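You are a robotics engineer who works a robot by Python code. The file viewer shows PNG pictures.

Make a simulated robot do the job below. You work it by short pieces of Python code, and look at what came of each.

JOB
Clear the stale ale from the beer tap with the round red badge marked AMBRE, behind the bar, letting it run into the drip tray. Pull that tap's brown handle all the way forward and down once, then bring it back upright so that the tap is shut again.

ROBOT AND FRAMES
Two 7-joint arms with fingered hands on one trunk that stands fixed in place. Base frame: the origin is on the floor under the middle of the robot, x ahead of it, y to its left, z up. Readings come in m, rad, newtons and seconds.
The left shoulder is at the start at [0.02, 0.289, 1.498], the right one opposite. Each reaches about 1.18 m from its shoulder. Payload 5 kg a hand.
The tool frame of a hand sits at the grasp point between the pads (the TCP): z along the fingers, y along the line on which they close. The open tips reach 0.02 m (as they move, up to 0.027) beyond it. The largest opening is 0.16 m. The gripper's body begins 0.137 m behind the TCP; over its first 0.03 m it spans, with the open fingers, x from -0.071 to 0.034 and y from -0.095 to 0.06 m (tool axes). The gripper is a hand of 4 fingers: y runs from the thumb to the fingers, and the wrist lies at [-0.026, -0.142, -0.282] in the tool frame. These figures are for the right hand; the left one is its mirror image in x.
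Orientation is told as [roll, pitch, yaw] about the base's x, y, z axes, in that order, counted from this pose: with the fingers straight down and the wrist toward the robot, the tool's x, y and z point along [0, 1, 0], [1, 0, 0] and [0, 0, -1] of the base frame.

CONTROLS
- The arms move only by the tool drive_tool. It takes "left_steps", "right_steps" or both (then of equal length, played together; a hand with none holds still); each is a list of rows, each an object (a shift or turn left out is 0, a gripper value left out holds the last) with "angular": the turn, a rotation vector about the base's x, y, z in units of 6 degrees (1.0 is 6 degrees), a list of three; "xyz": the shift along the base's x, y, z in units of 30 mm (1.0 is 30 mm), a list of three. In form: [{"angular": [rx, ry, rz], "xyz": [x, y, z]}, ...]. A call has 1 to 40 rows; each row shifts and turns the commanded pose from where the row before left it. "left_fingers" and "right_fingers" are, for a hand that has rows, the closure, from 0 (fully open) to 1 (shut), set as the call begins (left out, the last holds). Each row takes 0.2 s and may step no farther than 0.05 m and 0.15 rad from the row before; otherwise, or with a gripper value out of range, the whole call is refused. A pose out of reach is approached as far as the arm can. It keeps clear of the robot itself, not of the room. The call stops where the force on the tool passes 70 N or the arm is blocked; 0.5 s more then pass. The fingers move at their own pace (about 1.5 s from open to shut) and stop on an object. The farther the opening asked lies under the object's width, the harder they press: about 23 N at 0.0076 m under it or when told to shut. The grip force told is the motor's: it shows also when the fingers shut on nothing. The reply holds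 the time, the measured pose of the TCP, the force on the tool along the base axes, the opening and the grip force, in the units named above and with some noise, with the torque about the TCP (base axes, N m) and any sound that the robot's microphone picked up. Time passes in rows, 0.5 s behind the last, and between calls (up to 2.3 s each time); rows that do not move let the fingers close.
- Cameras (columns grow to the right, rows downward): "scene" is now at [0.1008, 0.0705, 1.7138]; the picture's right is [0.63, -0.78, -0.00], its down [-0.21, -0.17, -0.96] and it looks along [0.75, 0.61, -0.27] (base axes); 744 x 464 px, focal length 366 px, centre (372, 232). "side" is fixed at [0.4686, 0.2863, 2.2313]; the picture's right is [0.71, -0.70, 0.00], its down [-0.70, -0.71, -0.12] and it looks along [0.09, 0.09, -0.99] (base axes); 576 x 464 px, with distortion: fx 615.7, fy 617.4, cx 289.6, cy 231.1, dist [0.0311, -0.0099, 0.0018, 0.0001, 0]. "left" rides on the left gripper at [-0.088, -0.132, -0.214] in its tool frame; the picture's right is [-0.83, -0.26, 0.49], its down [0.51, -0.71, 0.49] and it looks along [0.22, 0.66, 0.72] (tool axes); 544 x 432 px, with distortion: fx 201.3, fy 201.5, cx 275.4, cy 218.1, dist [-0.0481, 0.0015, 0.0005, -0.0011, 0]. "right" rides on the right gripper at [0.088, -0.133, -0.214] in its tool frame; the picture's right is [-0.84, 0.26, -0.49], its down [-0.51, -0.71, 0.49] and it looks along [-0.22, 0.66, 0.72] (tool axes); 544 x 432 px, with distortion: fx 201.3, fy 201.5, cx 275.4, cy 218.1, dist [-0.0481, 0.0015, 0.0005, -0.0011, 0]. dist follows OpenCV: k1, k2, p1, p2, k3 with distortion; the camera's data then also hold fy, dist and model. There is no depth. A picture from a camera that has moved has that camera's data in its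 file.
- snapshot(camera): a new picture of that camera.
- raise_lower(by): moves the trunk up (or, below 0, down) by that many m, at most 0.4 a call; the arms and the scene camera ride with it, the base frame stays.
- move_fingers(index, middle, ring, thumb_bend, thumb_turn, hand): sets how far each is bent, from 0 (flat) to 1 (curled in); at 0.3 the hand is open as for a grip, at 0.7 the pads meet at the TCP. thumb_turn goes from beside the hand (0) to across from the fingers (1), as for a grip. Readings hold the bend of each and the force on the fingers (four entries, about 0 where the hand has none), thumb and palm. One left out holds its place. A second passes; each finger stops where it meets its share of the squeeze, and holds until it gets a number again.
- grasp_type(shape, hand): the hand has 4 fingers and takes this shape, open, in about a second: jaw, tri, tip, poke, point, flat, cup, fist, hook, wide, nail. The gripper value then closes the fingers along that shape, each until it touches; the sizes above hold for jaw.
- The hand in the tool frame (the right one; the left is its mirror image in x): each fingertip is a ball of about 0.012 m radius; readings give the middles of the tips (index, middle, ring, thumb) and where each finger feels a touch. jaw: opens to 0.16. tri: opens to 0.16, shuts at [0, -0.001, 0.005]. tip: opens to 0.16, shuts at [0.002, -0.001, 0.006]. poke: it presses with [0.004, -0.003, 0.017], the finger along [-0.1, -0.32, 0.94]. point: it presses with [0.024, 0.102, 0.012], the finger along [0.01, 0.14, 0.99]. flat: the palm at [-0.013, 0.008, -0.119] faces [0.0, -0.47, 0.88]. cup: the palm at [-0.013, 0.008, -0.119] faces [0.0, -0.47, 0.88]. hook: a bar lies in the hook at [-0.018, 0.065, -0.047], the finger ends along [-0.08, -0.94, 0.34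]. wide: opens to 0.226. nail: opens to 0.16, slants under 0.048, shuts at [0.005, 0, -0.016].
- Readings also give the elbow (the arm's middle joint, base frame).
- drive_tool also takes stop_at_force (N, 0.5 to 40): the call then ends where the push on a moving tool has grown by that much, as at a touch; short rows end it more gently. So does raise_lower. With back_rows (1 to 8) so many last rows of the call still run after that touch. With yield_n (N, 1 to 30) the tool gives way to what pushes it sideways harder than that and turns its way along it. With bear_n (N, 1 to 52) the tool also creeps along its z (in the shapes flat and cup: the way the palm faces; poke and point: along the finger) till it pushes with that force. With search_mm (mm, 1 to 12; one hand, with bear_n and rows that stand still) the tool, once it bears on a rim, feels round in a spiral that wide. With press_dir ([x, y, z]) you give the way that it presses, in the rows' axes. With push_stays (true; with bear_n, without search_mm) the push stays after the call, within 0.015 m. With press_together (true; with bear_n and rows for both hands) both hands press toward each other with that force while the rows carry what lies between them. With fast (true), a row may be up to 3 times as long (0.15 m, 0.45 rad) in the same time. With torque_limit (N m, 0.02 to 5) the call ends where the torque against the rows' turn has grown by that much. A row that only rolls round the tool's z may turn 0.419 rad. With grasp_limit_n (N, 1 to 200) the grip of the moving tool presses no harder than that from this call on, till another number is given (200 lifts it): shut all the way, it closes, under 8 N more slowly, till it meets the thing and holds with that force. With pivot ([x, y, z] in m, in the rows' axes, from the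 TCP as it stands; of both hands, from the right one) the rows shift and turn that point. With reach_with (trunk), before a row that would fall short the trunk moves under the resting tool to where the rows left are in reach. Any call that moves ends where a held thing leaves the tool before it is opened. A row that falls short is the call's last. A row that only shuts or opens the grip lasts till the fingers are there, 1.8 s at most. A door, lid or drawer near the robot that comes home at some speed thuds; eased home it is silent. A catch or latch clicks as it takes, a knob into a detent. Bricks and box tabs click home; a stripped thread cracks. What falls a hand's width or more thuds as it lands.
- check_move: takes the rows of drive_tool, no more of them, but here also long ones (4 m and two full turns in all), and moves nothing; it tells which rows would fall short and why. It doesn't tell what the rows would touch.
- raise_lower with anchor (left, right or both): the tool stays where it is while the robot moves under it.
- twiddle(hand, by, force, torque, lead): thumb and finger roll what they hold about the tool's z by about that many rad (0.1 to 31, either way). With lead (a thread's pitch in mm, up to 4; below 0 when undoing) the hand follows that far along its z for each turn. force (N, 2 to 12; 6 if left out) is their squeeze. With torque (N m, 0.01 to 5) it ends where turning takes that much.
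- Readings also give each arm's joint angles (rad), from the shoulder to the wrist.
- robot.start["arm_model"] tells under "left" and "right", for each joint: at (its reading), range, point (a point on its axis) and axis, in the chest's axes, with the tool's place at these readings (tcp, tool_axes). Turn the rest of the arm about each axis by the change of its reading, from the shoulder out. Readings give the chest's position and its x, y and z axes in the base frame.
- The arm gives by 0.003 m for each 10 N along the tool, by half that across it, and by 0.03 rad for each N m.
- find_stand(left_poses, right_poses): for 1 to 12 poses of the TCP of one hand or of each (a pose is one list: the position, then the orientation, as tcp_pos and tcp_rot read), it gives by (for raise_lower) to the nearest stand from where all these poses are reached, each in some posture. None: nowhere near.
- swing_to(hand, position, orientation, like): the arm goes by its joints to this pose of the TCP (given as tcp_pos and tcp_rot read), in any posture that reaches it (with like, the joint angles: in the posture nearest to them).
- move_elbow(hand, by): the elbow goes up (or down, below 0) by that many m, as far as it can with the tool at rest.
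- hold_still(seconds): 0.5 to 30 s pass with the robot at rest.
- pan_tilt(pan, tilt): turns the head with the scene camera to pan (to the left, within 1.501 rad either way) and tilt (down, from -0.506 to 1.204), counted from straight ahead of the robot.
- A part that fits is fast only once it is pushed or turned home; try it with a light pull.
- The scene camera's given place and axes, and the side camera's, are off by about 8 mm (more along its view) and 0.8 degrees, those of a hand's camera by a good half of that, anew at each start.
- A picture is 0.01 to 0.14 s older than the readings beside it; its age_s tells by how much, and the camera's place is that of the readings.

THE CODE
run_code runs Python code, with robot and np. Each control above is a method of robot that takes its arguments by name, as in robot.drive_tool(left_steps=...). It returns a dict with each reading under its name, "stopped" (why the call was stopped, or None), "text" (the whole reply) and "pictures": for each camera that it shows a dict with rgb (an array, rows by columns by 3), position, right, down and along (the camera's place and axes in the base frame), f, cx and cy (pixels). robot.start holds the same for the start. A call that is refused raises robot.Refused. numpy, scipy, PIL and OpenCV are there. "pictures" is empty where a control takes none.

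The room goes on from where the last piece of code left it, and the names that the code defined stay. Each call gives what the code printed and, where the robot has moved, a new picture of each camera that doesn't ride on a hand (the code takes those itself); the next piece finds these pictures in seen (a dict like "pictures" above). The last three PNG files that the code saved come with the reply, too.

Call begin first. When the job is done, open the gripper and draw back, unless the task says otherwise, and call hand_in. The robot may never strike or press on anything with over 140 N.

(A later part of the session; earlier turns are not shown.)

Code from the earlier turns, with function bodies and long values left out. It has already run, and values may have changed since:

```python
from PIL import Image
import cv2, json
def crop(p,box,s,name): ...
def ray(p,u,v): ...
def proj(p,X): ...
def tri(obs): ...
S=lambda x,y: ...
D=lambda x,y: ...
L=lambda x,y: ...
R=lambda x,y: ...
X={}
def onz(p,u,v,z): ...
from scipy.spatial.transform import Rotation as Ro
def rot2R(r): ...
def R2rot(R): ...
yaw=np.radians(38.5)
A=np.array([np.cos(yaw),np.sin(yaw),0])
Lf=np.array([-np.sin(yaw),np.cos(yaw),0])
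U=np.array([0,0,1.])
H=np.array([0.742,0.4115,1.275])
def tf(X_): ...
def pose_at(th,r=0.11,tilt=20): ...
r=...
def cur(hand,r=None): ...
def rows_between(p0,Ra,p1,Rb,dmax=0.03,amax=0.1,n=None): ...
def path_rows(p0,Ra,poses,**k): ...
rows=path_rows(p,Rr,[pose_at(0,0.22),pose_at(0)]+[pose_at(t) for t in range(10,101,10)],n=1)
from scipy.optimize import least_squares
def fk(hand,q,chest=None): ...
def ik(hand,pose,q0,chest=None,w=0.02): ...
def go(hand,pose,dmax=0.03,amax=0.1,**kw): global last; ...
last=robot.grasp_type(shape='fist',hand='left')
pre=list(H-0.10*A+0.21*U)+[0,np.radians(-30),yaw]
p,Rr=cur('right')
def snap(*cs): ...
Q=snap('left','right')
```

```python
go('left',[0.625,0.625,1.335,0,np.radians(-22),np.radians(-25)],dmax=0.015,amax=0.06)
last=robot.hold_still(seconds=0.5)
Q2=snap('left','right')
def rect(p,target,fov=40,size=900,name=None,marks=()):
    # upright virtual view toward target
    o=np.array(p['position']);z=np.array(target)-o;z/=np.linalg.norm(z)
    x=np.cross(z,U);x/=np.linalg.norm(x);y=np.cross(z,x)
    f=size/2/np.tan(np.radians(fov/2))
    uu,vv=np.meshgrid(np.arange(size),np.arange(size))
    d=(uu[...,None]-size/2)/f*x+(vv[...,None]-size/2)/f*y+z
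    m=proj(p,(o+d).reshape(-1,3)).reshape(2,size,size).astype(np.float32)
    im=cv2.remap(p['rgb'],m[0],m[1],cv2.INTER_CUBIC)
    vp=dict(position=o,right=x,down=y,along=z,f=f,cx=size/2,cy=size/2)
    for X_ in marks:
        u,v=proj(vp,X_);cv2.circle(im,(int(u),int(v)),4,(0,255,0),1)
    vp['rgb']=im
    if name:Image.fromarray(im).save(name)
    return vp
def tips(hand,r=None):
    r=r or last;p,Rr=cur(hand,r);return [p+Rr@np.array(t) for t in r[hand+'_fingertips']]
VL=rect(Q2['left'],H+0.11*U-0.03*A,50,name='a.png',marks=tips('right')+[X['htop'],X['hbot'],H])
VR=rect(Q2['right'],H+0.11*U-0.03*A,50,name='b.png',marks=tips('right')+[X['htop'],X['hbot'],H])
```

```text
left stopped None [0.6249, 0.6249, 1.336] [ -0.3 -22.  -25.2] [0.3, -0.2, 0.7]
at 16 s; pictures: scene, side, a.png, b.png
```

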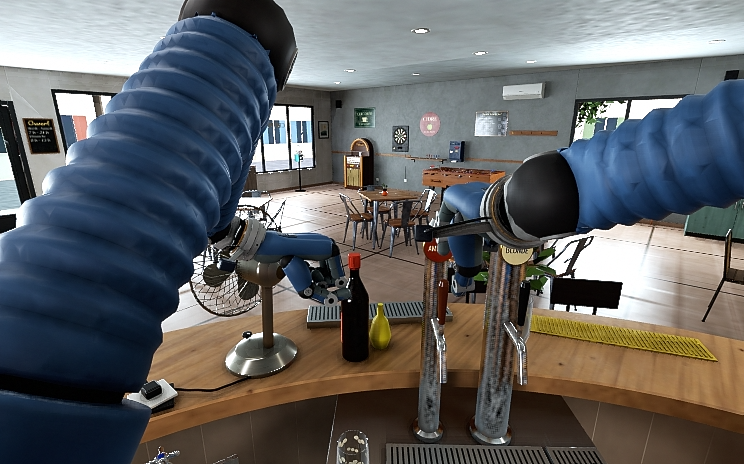

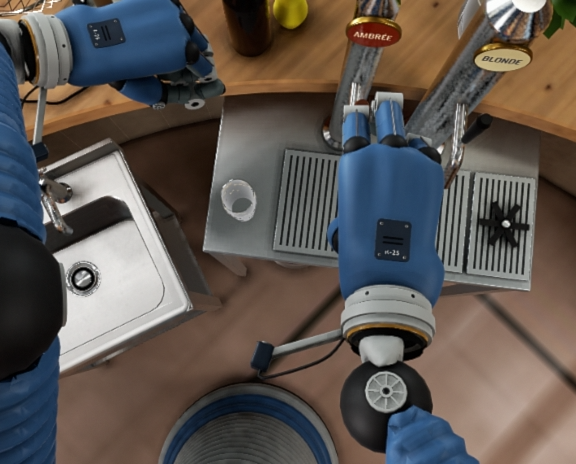

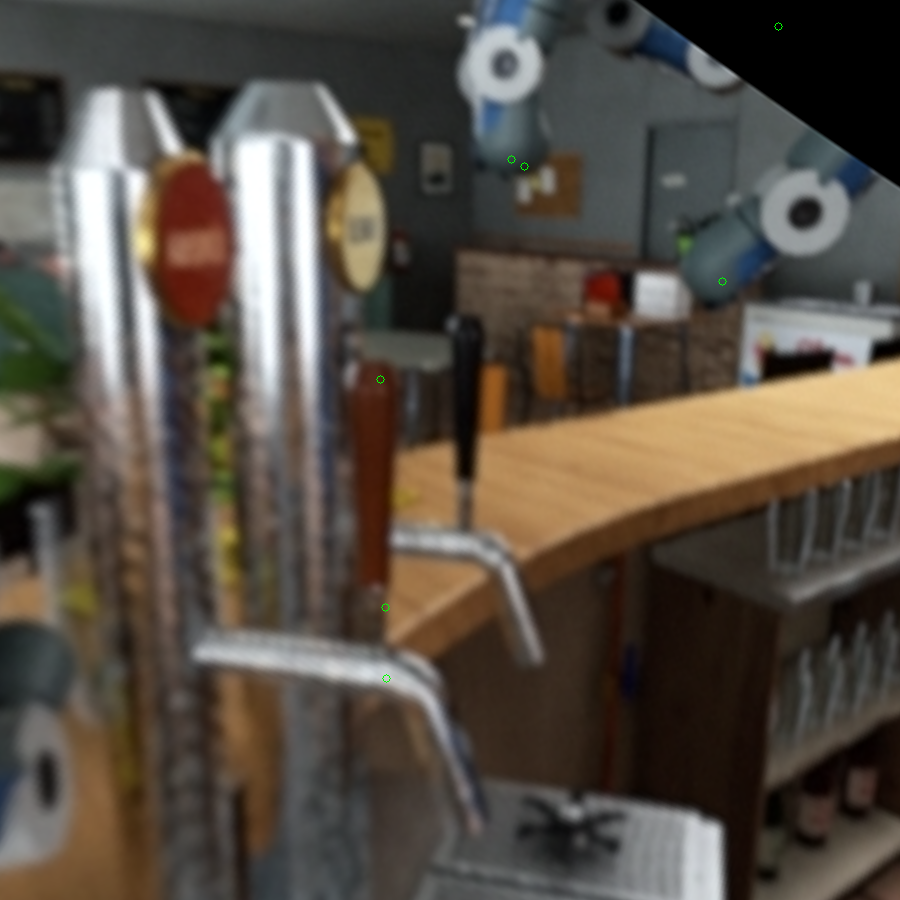

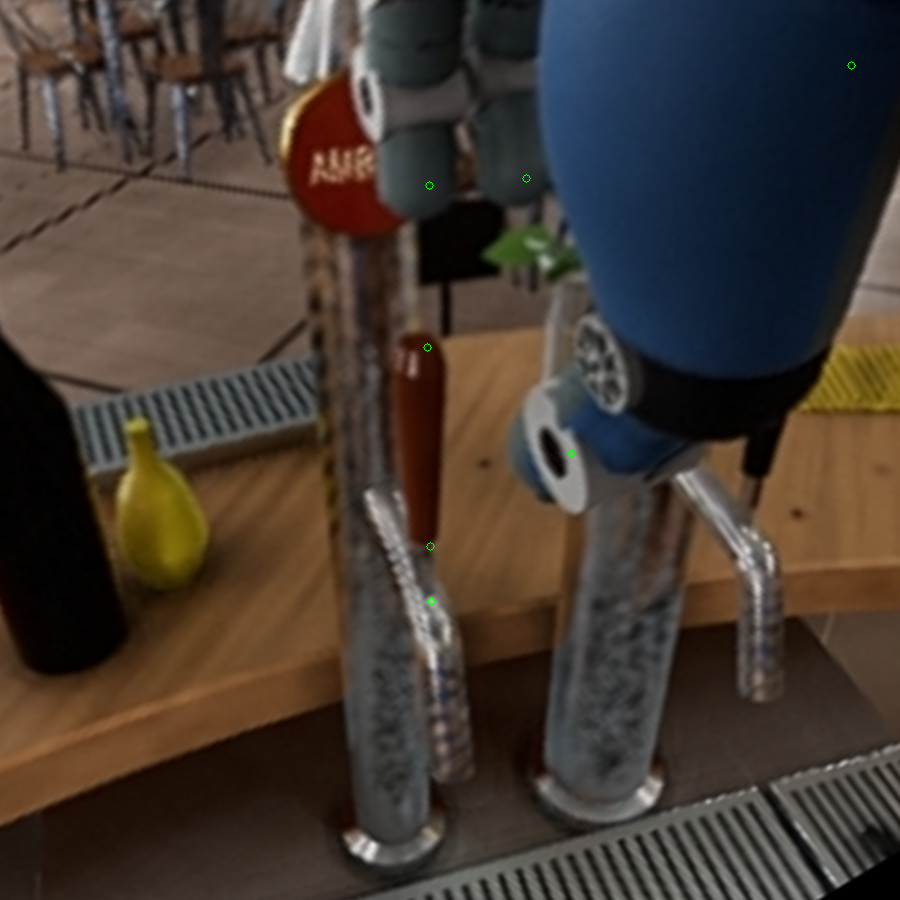

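```python
H=np.array([0.742,0.4115,1.28])
go('right',pose_at(0,0.17,28),dmax=0.012,right_fingers=0.7,stop_at_force=5)
def look(extra=()):
    global VL,VR,Q3
    Q3=snap('left','right')
    VL=rect(Q3['left'],H+0.07*U-0.04*A,50,name='a.png',marks=tips('right')+[H]+list(extra))
    VR=rect(Q3['right'],cur('right')[0],50,name='b.png',marks=tips('right')+[H]+list(extra))
look([X['htop']])
print([tf(t) for t in tips('right')],last['right_grip_width'])
```

```text
right stopped None [0.7417, 0.4127, 1.4492] [ -0.1 -28.   38.3] [-0.1, -0.2, -0.3]
[array([0.0355, 0.0156, 0.1812]), array([ 0.0352, -0.0135,  0.1807]), array([-0.0501, -0.0438,  0.2409]), array([-0.0309,  0.0013,  0.1474])] 0.0474
at 21 s; pictures: scene, side, a.png, b.png
```

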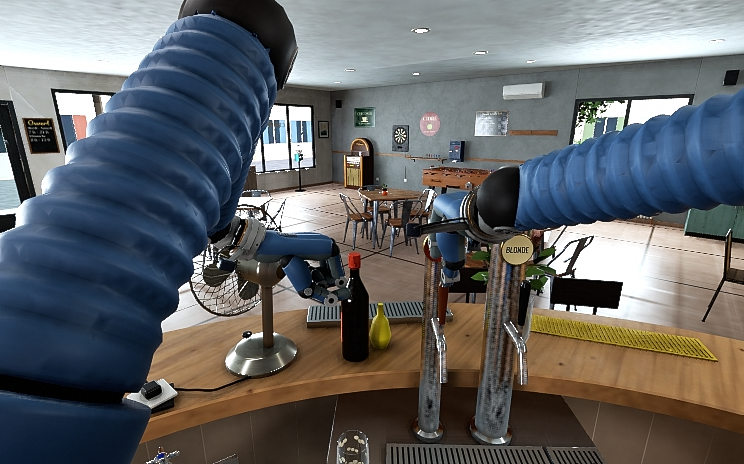

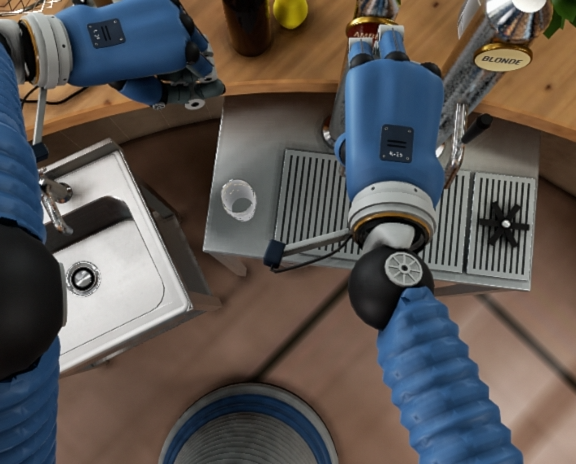

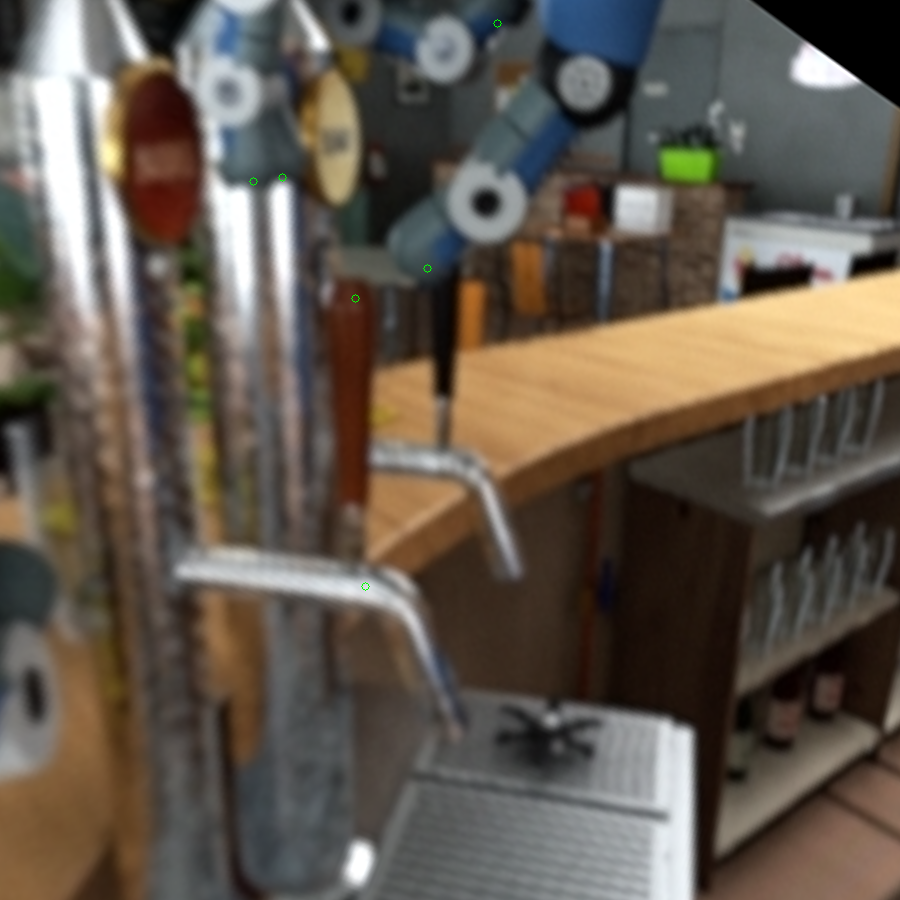

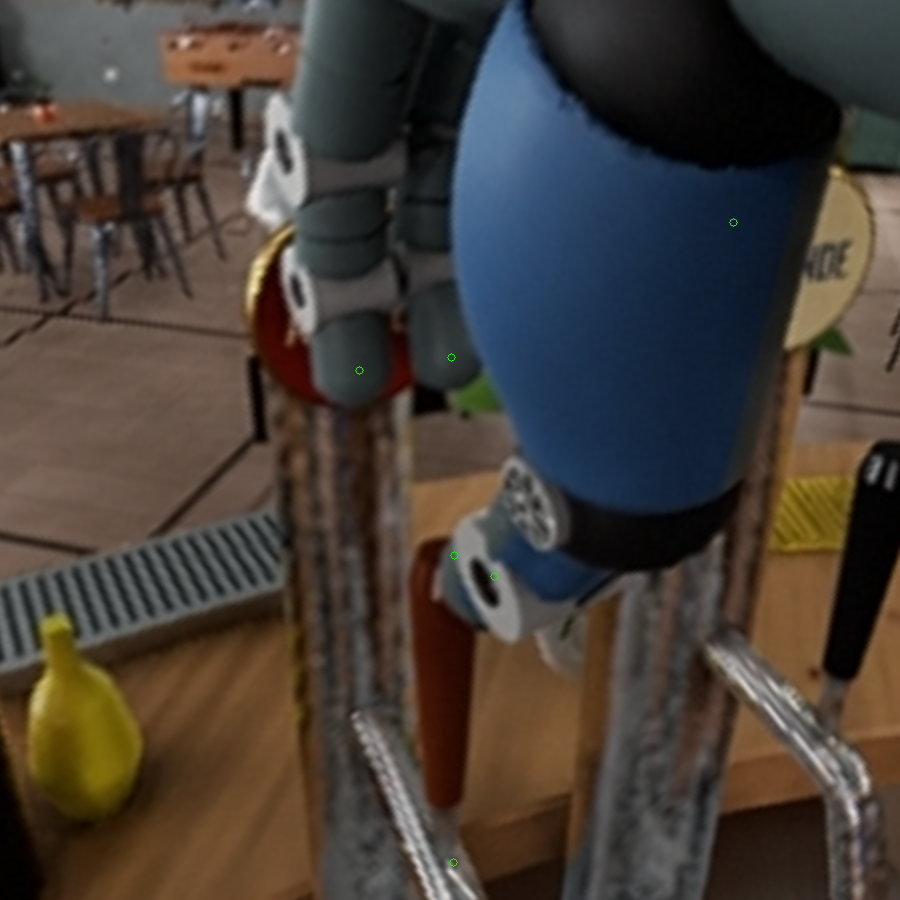

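```python
ps=pose_at(0,0.107,28);ps[:3]=np.array(ps[:3])-0.003*A
go('right',ps,dmax=0.008,stop_at_force=4)
look([X['htop']])
print([tf(t) for t in tips('right')],last['right_grip_width'],last['right_finger forces'])
```

```text
right stopped None [0.7396, 0.4093, 1.3852] [ -0.1 -27.9  38.4] [-0.1, -0.5, 0.4]
[array([0.0318, 0.0143, 0.1171]), array([ 0.0315, -0.0148,  0.1166]), array([-0.0538, -0.0452,  0.1769]), array([-0.0347, -0.0001,  0.0834])] 0.0474 [0.0, 0.0, 0.0, 0.1, 0.1, 0.0]
at 24 s; pictures: scene, side, a.png, b.png
```

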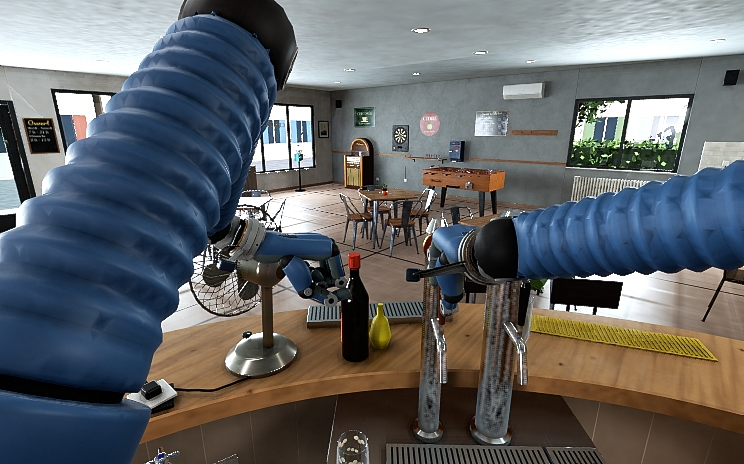

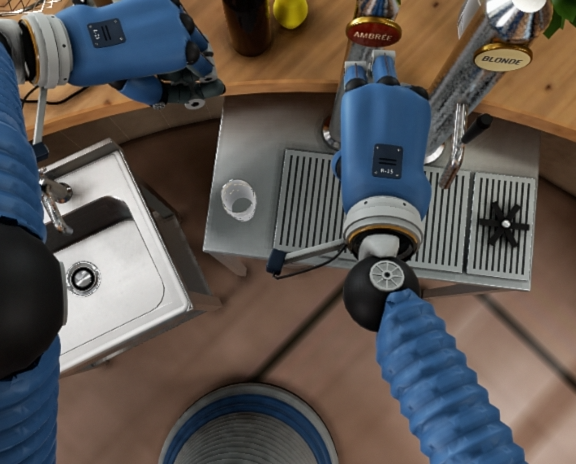

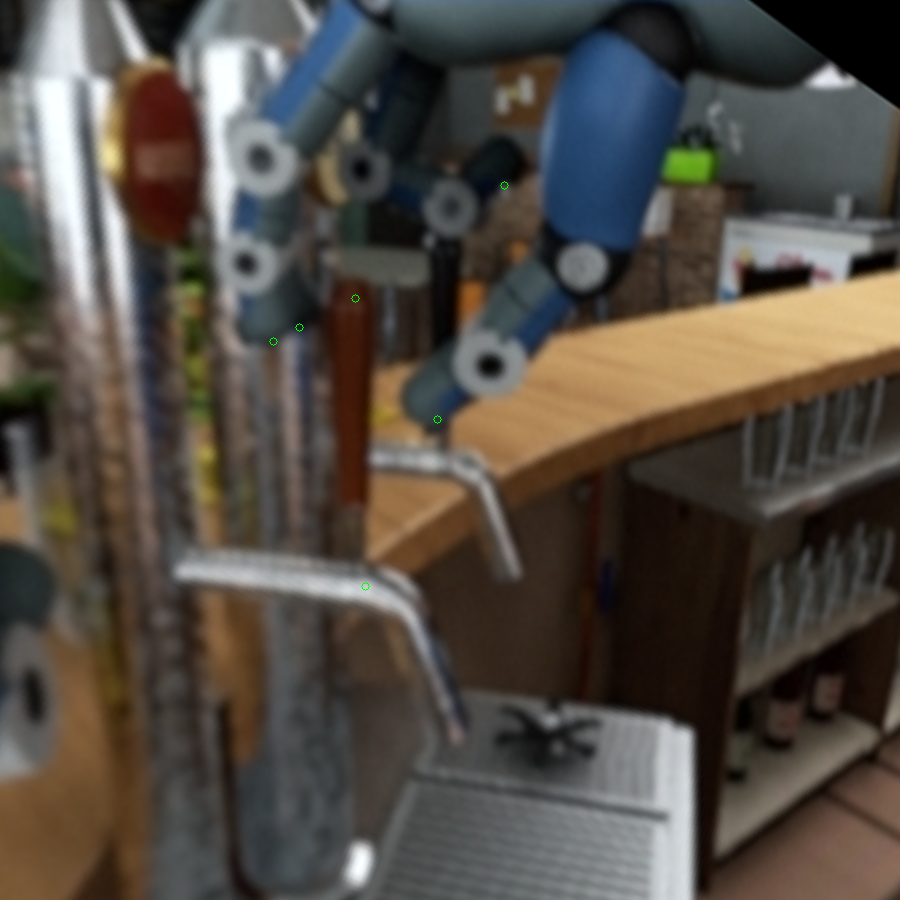

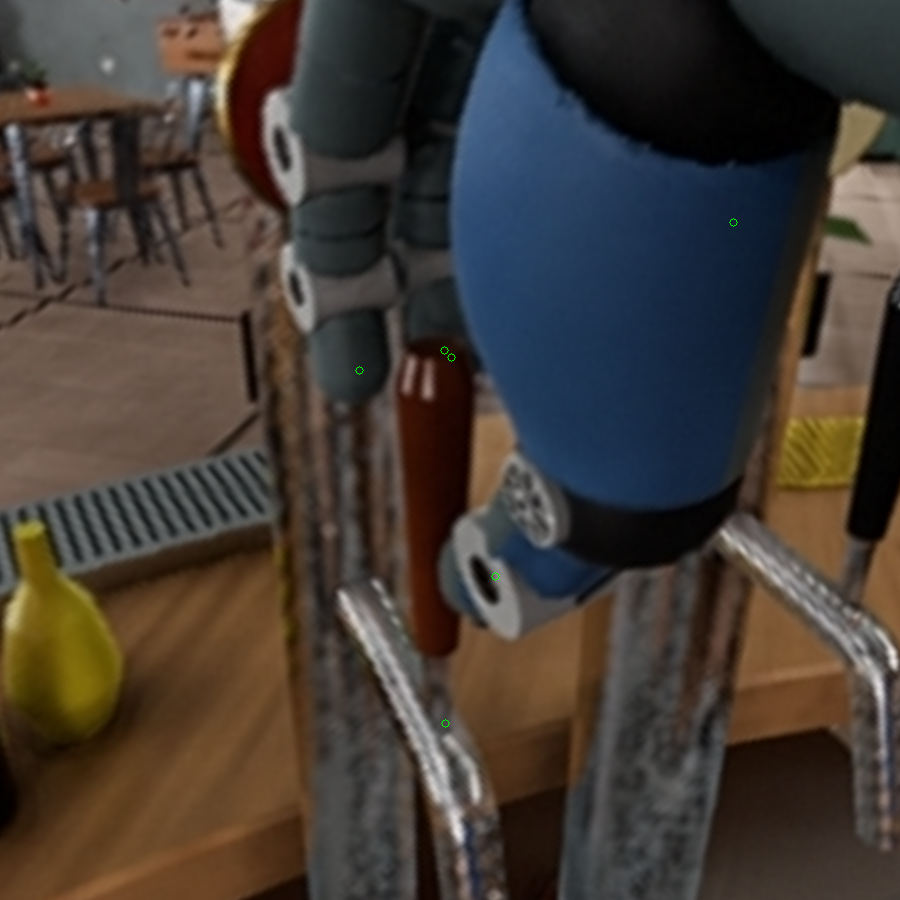

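```python
ps=pose_at(0,0.103,23);ps[:3]=np.array(ps[:3])-0.002*A
go('right',ps,dmax=0.004,amax=0.025,stop_at_force=4)
print(last['right_joint angles'])
for c in (0.8,0.85,0.9):
    last=robot.drive_tool(right_steps=[{}]*3,right_fingers=c,grasp_limit_n=6)
    print(c,last['right_grip_width'],last['right_finger forces'],last['right_mean force'],[tf(t) for t in tips('right')])
look([X['htop']])
print(last['text'])
```

```text
right stopped None [0.7406, 0.41, 1.3836] [ -0.1 -22.5  38.9] [-0.6, -0.1, 0.4]
[2.108, -0.29, 1.073, 1.173, 1.285, 0.522, -1.874]
0.8 0.0305 [0.1, 0.0, 0.1, 0.0, 0.1, 0.0] [-0.01, 0.12, 0.07] [array([0.026 , 0.0149, 0.1096]), array([ 0.0257, -0.0145,  0.1099]), array([-0.0458, -0.0453,  0.1798]), array([-0.0275, -0.0009,  0.0884])]
0.85 0.0244 [0.1, 0.0, 0.0, 0.0, 0.0, 0.0] [0.04, -0.23, 0.02] [array([0.0218, 0.0152, 0.1068]), array([ 0.0222, -0.0145,  0.1069]), array([-0.0456, -0.0455,  0.1793]), array([-0.0236, -0.0001,  0.0897])]
0.9 0.0203 [0.0, 0.0, 0.0, 0.0, 3.4, 0.0] [-1.41, -1.28, -0.34] [array([0.0179, 0.0159, 0.1073]), array([ 0.0175, -0.0149,  0.1067]), array([-0.0494, -0.0462,  0.1963]), array([-0.0213,  0.0004,  0.0914])]
time: 31.2
left_tcp_pos: [0.6248, 0.6251, 1.3359]
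left_tcp_rot: [-0.006, -0.381, -0.438]
left_wrist_force: [0.2, 0.5, 0.9]
left_mean force: [0.01, -0.02, 0.07]
left_wrist_torque: [0.0, -0.03, -0.01]
left_grip_width: 0.0
left_finger_force: 0.1
left_shape: fist
left_bend: [1.0, 1.0, 1.0, 0.85, 0.83]
left_finger forces: [0.0, 0.0, 0.0, 0.0, 0.0, 0.1]
left_fingertips: [[-0.01, -0.007, -0.0903], [0.0171, -0.0113, -0.0907], [0.0447, -0.0165, -0.098], [-0.0352, 0.0272, -0.0299]]
left_joint angles: [2.426, 0.257, -0.951, 1.761, -1.501, 1.356, 0.845]
left_elbow: [0.3133, 0.4296, 1.8061]
right_tcp_pos: [0.7391, 0.4097, 1.3835]
right_tcp_rot: [-0.002, -0.393, 0.678]
right_wrist_force: [-2.4, -1.7, -0.7]
right_mean force: [-1.41, -1.28, -0.34]
right_wrist_torque: [-0.01, 0.02, 0.03]
right_grip_width: 0.0203
right_finger_force: 5.8
right_shape: tri
right_bend: [0.67, 0.67, 1.0, 0.65, 1.0]
right_finger forces: [0.0, 0.0, 0.0, 0.0, 3.4, 0.0]
right_fingertips: [[0.0154, 0.0212, 0.0046], [-0.0154, 0.0204, 0.005], [-0.0465, -0.0072, -0.1033], [0.0001, -0.0212, 0.0043]]
right_touch: [-, -, -, [0.0009, -0.0096, 0.0085]]
right_joint angles: [2.108, -0.288, 1.073, 1.176, 1.279, 0.52, -1.868]
right_elbow: [0.3894, -0.1327, 1.6992]
right joints allow a turn about the tool's z of: [0.524, -0.175]
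trunk travel left (down, up): [-0.5, 0.19]
chest position: [0.0115, 0.0074, 1.4972]
chest axes: [[1.0, 0.0, -0.0072], [0.0, 1.0, -0.005], [0.0072, 0.005, 1.0]]
head pan, tilt: [0.681, 0.271]
at 31 s; pictures: scene, side, a.png, b.png
```

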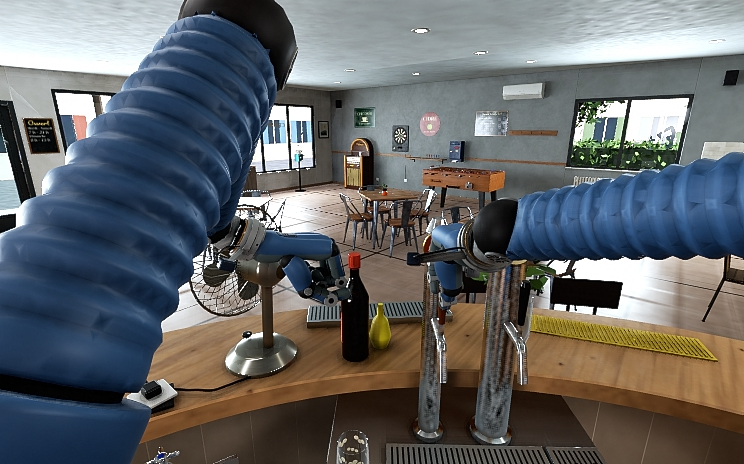

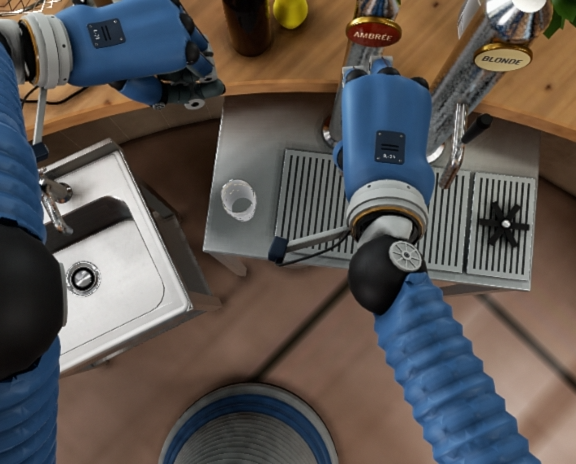

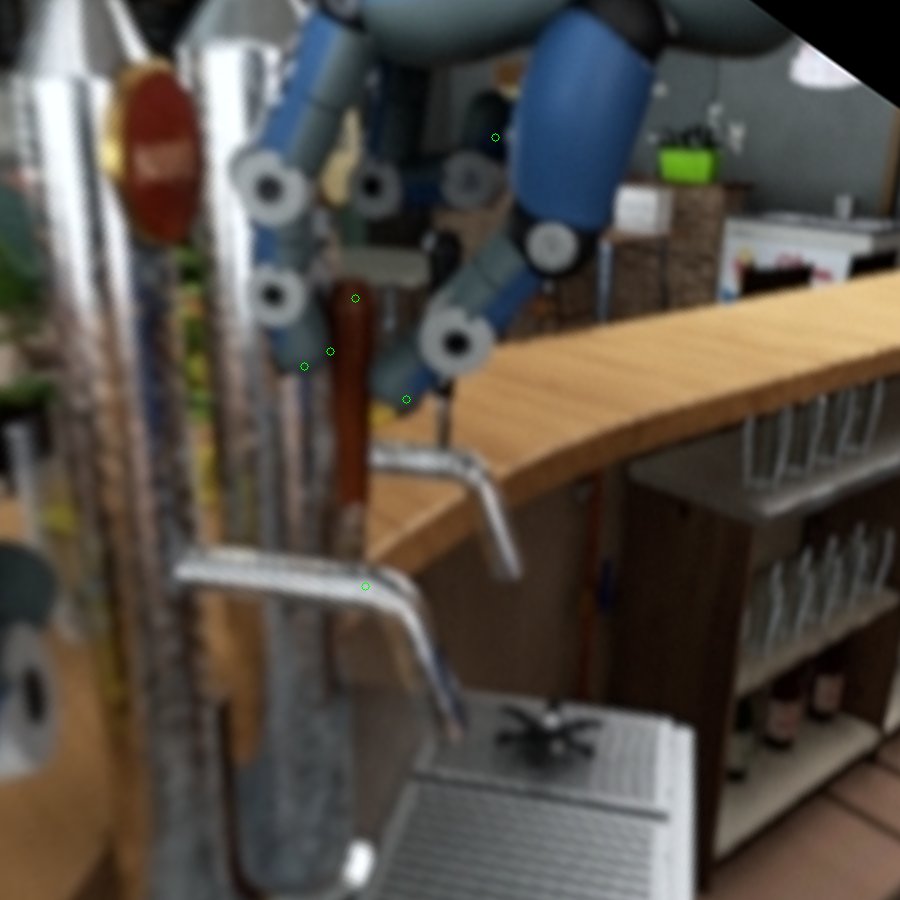

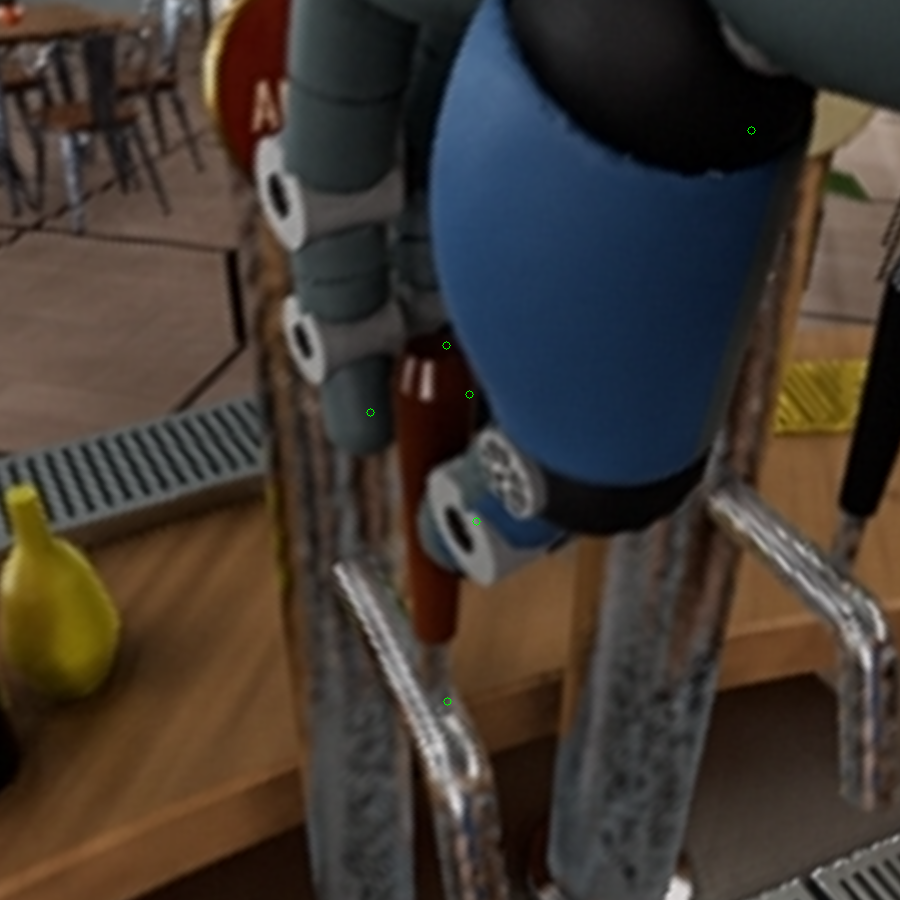

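```python
rr=0.103
def arc_pose(th):
    t=np.radians(th);tilt=23-18*min(max(th,0),100)/90
    ps=pose_at(th,rr,tilt)
    ps[:3]=np.array(ps[:3])-0.003*(np.cos(t)*A+np.sin(t)*U)
    return ps
def th_now(r=None):
    d=tf(cur('right',r)[0]);return np.degrees(np.arctan2(-d[0],d[2]))-np.degrees(0.003/rr)
def rep():
    t=np.radians(th_now());F=np.array(last.get('right_mean force',last['right_wrist_force']))
    rad=np.cos(t)*U-np.sin(t)*A;tan=-np.sin(t)*U-np.cos(t)*A
    print('t',last['time'],'th %.1f'%th_now(),'Ftan %.1f rad %.1f lat %.1f'%(F@tan,F@rad,F@Lf),'w',last['right_grip_width'],last['right_finger forces'],'stop',last['stopped'],[l for l in last['text'].split('\n') if 'sound' in l or 'hear' in l])
    return F@tan
def arc(th0,th1,step=5,**kw):
    global last
    n=max(1,int(np.ceil(abs(th1-th0)/step)))
    p,Rr=cur('right')
    rows=path_rows(p,Rr,[arc_pose(t) for t in np.linspace(th0,th1,n+1)[1:]],n=1)
    last=robot.drive_tool(right_steps=rows,**kw)
    return rep()
p,Rr=cur('right')
print(robot.check_move(right_steps=path_rows(p,Rr,[arc_pose(t) for t in range(5,101,5)],n=1))['text'])
last=robot.drive_tool(right_steps=[{}]*2,right_fingers=0.915,grasp_limit_n=20);rep()
frames=[]
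th=0
while th<90:
    f=arc(th,th+15,stop_at_force=8);th+=15
    frames.append((th_now(),snap('left')['left']))
    if last['stopped'] or abs(f)>11:break
look()
ims=[rect(p_,H+0.04*U-0.04*A,50,size=450)['rgb'] for _,p_ in frames]
Image.fromarray(np.hstack(ims)).save('c.png')
print(last['text'])
```

```text
every row is in reach
right fingertips at the last pose, as now bent (base frame): [[0.655, 0.36, 1.281], [0.674, 0.337, 1.28], [0.615, 0.25, 1.229], [0.671, 0.354, 1.24]]
t 32.3 th 0.8 Ftan 5.2 rad 0.1 lat -0.4 w 0.0166 [4.0, 3.6, 0.0, 0.0, 12.4, 0.0] stop None []
t 34.0 th 14.2 Ftan -2.3 rad -1.5 lat 1.6 w 0.0167 [6.0, 2.9, 0.0, 0.0, 5.1, 0.0] stop None []
t 35.7 th 28.7 Ftan -2.5 rad 0.1 lat 2.7 w 0.0163 [6.5, 2.7, 0.0, 0.0, 3.9, 0.0] stop None []
t 37.4 th 45.1 Ftan -2.4 rad 2.2 lat 3.2 w 0.0167 [7.6, 3.1, 0.0, 0.0, 4.2, 0.0] stop None []
t 39.2 th 54.7 Ftan -2.3 rad -1.8 lat -0.5 w 0.0163 [4.7, 4.5, 0.0, 0.0, 1.2, 0.1] stop stopped in row 3 (right hand): the force on the tool changed by as much as was asked; the commanded pose now lies on the row's line, as far along as the tool got []
time: 39.2
left_tcp_pos: [0.6256, 0.6248, 1.337]
left_tcp_rot: [-0.006, -0.381, -0.438]
left_wrist_force: [0.2, 0.2, 0.7]
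left_wrist_torque: [-0.02, -0.01, 0.02]
left_grip_width: 0.0
left_finger_force: 0.1
left_shape: fist
left_bend: [1.0, 1.0, 1.0, 0.85, 0.83]
left_finger forces: [0.0, 0.0, 0.1, 0.0, 0.1, 0.0]
left_fingertips: [[-0.01, -0.007, -0.0903], [0.0171, -0.0113, -0.0907], [0.0447, -0.0165, -0.098], [-0.0352, 0.0272, -0.0299]]
left_joint angles: [2.421, 0.262, -0.948, 1.761, -1.497, 1.354, 0.838]
left_elbow: [0.3177, 0.4318, 1.8079]
right_tcp_pos: [0.6728, 0.3583, 1.338]
right_tcp_rot: [0.014, -1.202, 0.66]
right_wrist_force: [2.5, 1.4, 0.8]
right_wrist_torque: [-0.04, 0.03, 0.01]
right_grip_width: 0.0163
right_finger_force: 6.1
right_shape: tri
right_bend: [0.65, 0.67, 1.0, 0.66, 1.0]
right_finger forces: [4.7, 4.5, 0.0, 0.0, 1.2, 0.1]
right_fingertips: [[0.0152, 0.0224, 0.0071], [-0.0156, 0.0182, 0.0056], [-0.0462, -0.0068, -0.1019], [-0.0002, -0.0166, 0.003]]
right_touch: [[0.0081, 0.0156, 0.0043], [-0.007, 0.0147, 0.0043], -, [0.0006, -0.0042, 0.0068]]
right_joint angles: [1.686, -0.106, 1.014, 1.691, -0.461, 1.342, -0.857]
right_elbow: [0.4594, -0.2107, 1.5344]
right joints allow a turn about the tool's z of: [3.84, -2.269]
trunk travel left (down, up): [-0.504, 0.186]
chest position: [0.0121, 0.0077, 1.5008]
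chest axes: [[1.0, 0.0, -0.0075], [0.0, 1.0, -0.0047], [0.0075, 0.0047, 1.0]]
head pan, tilt: [0.681, 0.271]
stopped in row 3 (right hand): the force on the tool changed by as much as was asked; the commanded pose now lies on the row's line, as far along as the tool got
at 39 s; pictures: scene, side, a.png, b.png, c.png
```

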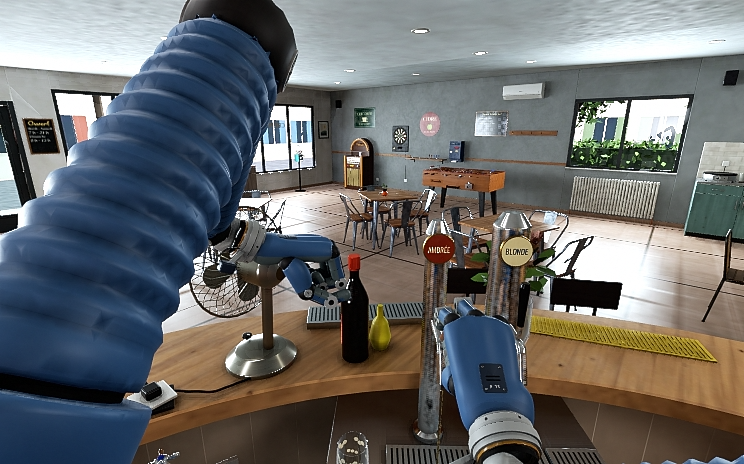

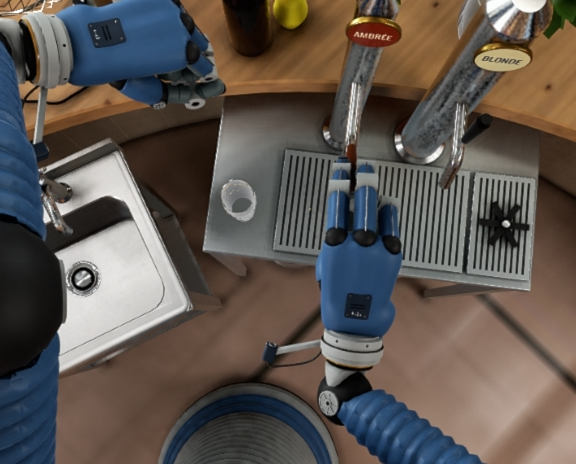

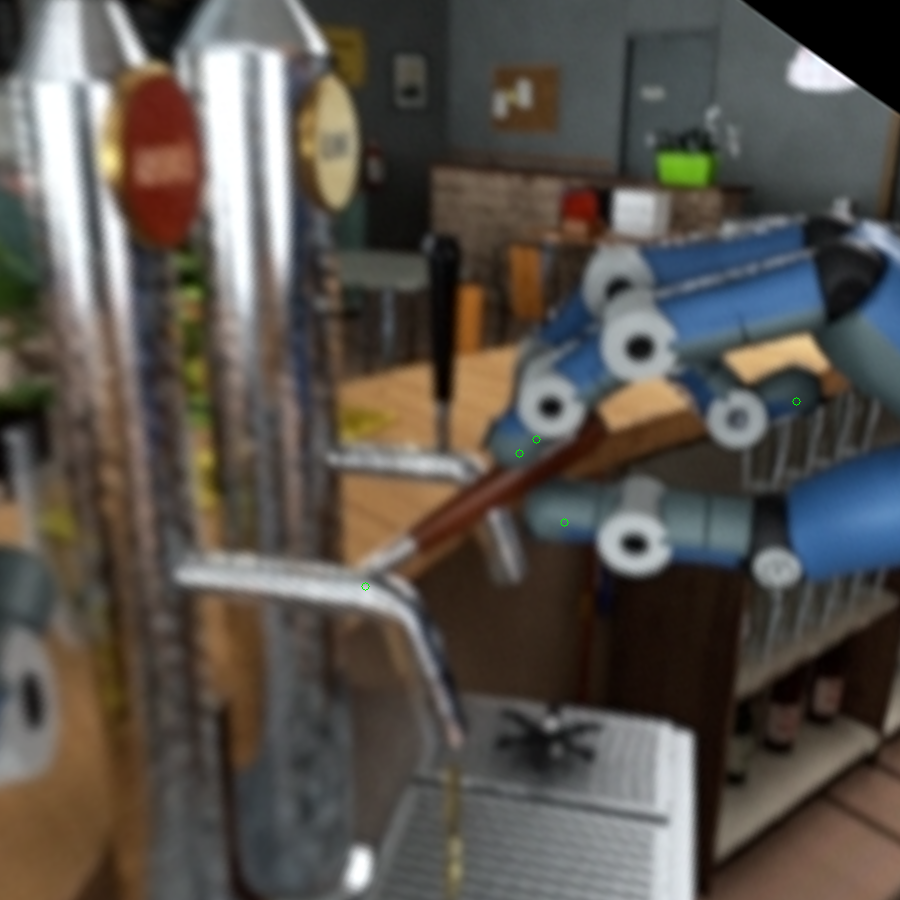

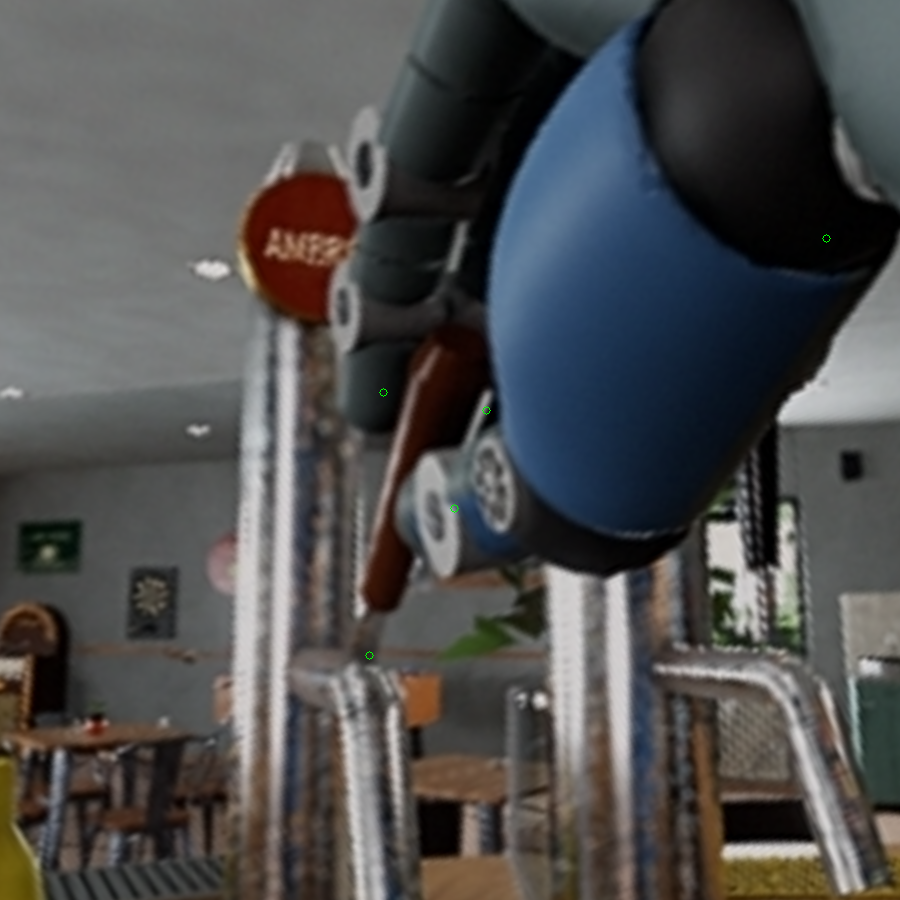

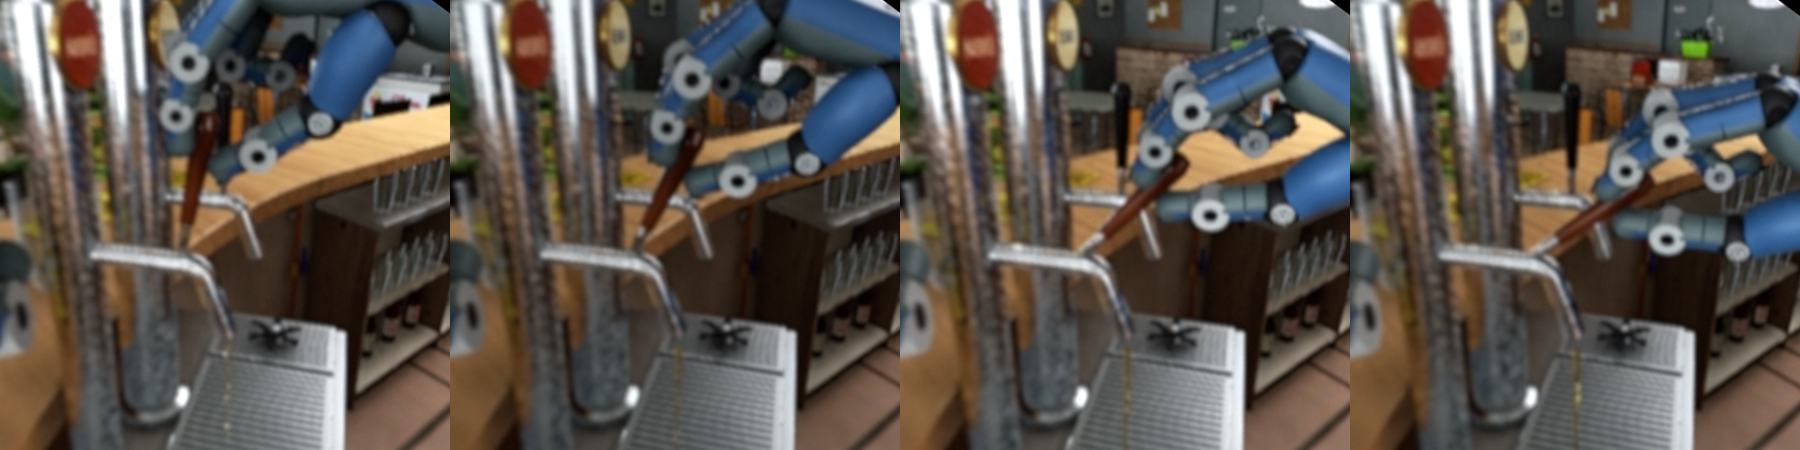

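```python
frames=[]
for i in range(24):
    th=th_now()
    f=arc(th,th+2.0)
    frames.append((th_now(),snap('left')['left']))
    if last['stopped'] or abs(f)>12:break
look()
ims=[rect(p_,H+0.04*U-0.06*A,30,size=450)['rgb'] for _,p_ in frames[-4:]]
Image.fromarray(np.hstack(ims)).save('c.png')
print(last['right_touch'],[tf(t) for t in tips('right')])
```

```text
t 40.2 th 55.5 Ftan -6.2 rad 1.7 lat 0.7 w 0.0149 [6.1, 3.6, 0.0, 0.1, 1.7, 0.0] stop None []
t 41.4 th 54.9 Ftan -3.2 rad 1.0 lat 0.3 w 0.0152 [7.2, 6.3, 0.0, 0.0, 4.7, 0.0] stop stopped in row 1 (right hand): the held thing left the tool; the commanded pose is now the measured one []
[[0.0094, 0.016, 0.0046], [-0.0064, 0.0128, 0.0037], None, [0.0024, -0.003, 0.0059]] [array([-0.0711,  0.017 ,  0.0747]), array([-0.0749, -0.0151,  0.0717]), array([-0.1834, -0.0449,  0.0855]), array([-0.0873,  0.003 ,  0.042 ])]
at 41 s; pictures: scene, side, a.png, b.png, c.png
```

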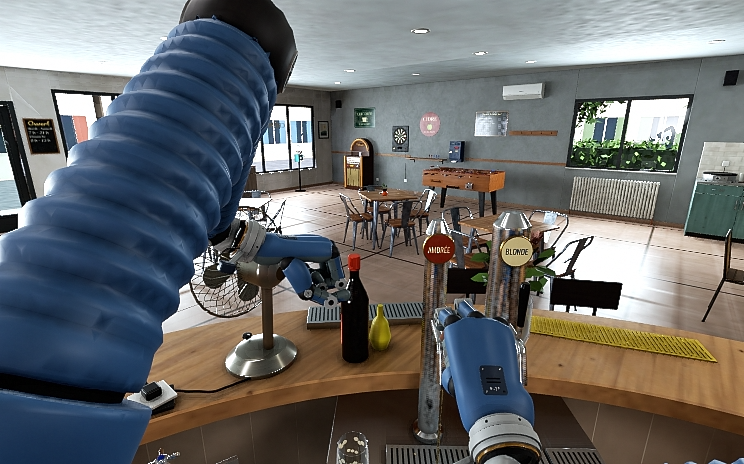

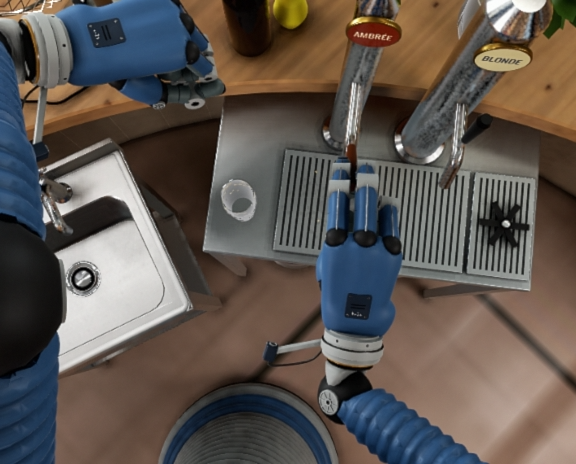

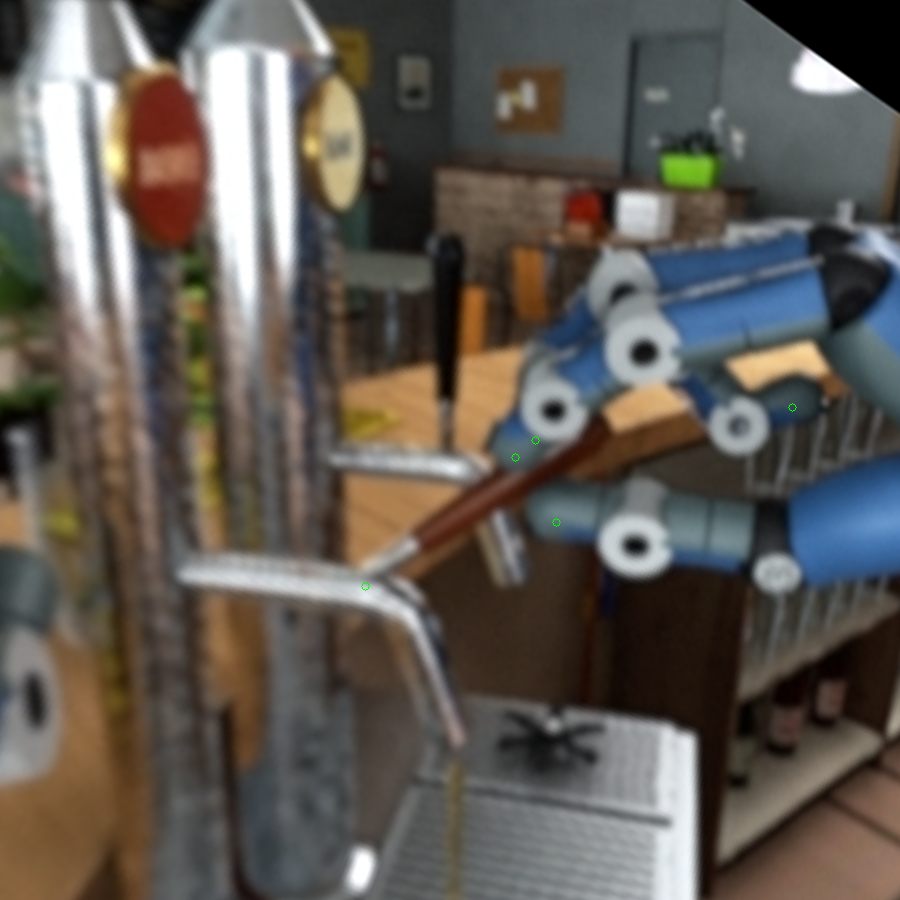

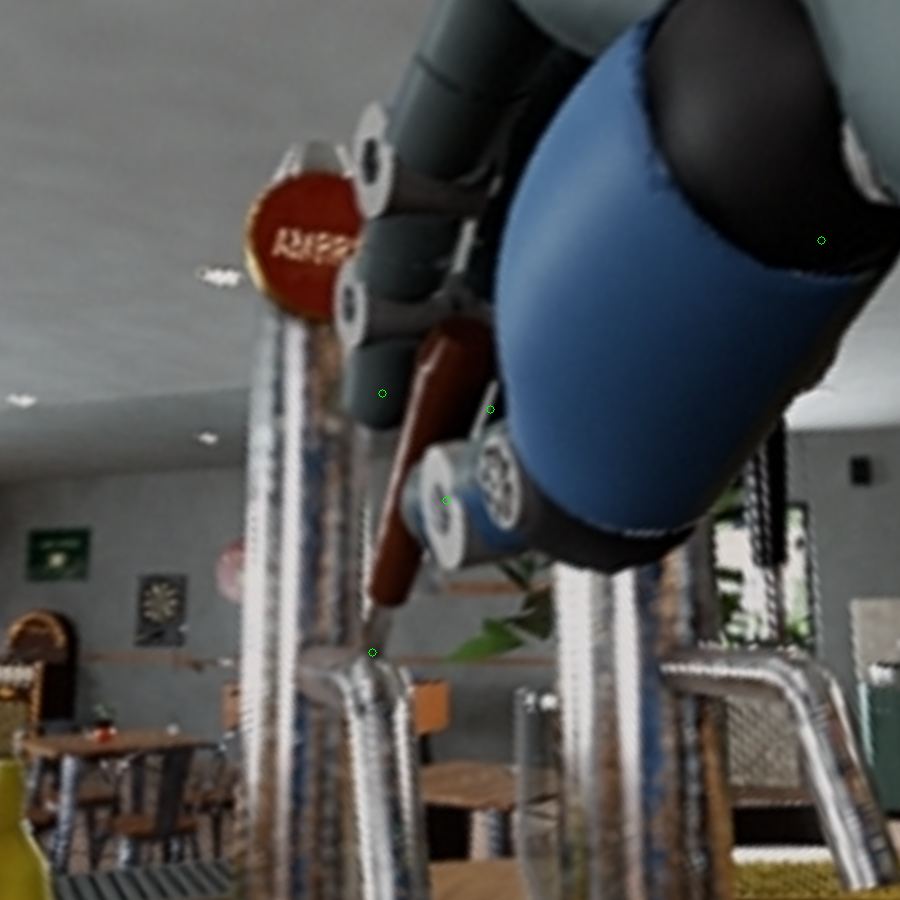

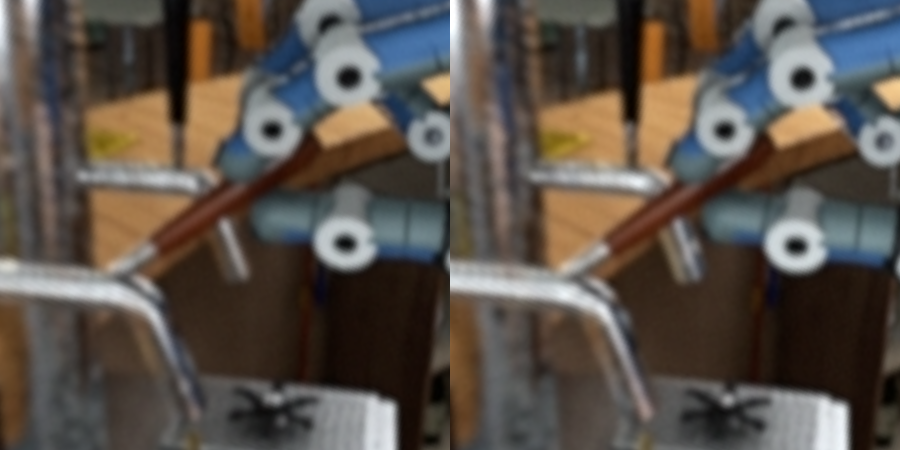

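```python
def fang():
    t=tips('right');m=tf((t[0]+t[1])/2);return round(float(np.degrees(np.arctan2(-m[0],m[2]))),1)
print('finger angle',fang())
frames=[]
for i in range(10):
    th=th_now()
    f=arc(th,th+2.5,**({'right_fingers':0.885} if i==0 else {}))
    print('   finger angle',fang())
    frames.append((th_now(),snap('left')['left']))
    if abs(f)>12:break
ims=[rect(p_,H+0.04*U-0.06*A,30,size=450)['rgb'] for _,p_ in frames[-4:]]
Image.fromarray(np.hstack(ims)).save('c.png')
print(last['right_touch'],[tf(t) for t in tips('right')])
```

```text
finger angle 44.9
t 42.2 th 57.5 Ftan -4.6 rad -0.9 lat 1.3 w 0.0178 [4.1, 2.6, 0.0, 0.0, 0.0, 0.0] stop None []
   finger angle 45.0
t 43.1 th 58.3 Ftan -12.2 rad -3.6 lat 3.5 w 0.0188 [10.0, 5.6, 0.1, 0.0, 0.1, 0.1] stop None []
   finger angle 45.6
[[0.0097, 0.0217, 0.0045], [-0.0073, 0.0181, 0.0046], None, None] [array([-0.0731,  0.0143,  0.0756]), array([-0.0769, -0.0181,  0.0713]), array([-0.1888, -0.0483,  0.0785]), array([-0.0921, -0.0014,  0.0348])]
at 43 s; pictures: scene, side, c.png
```

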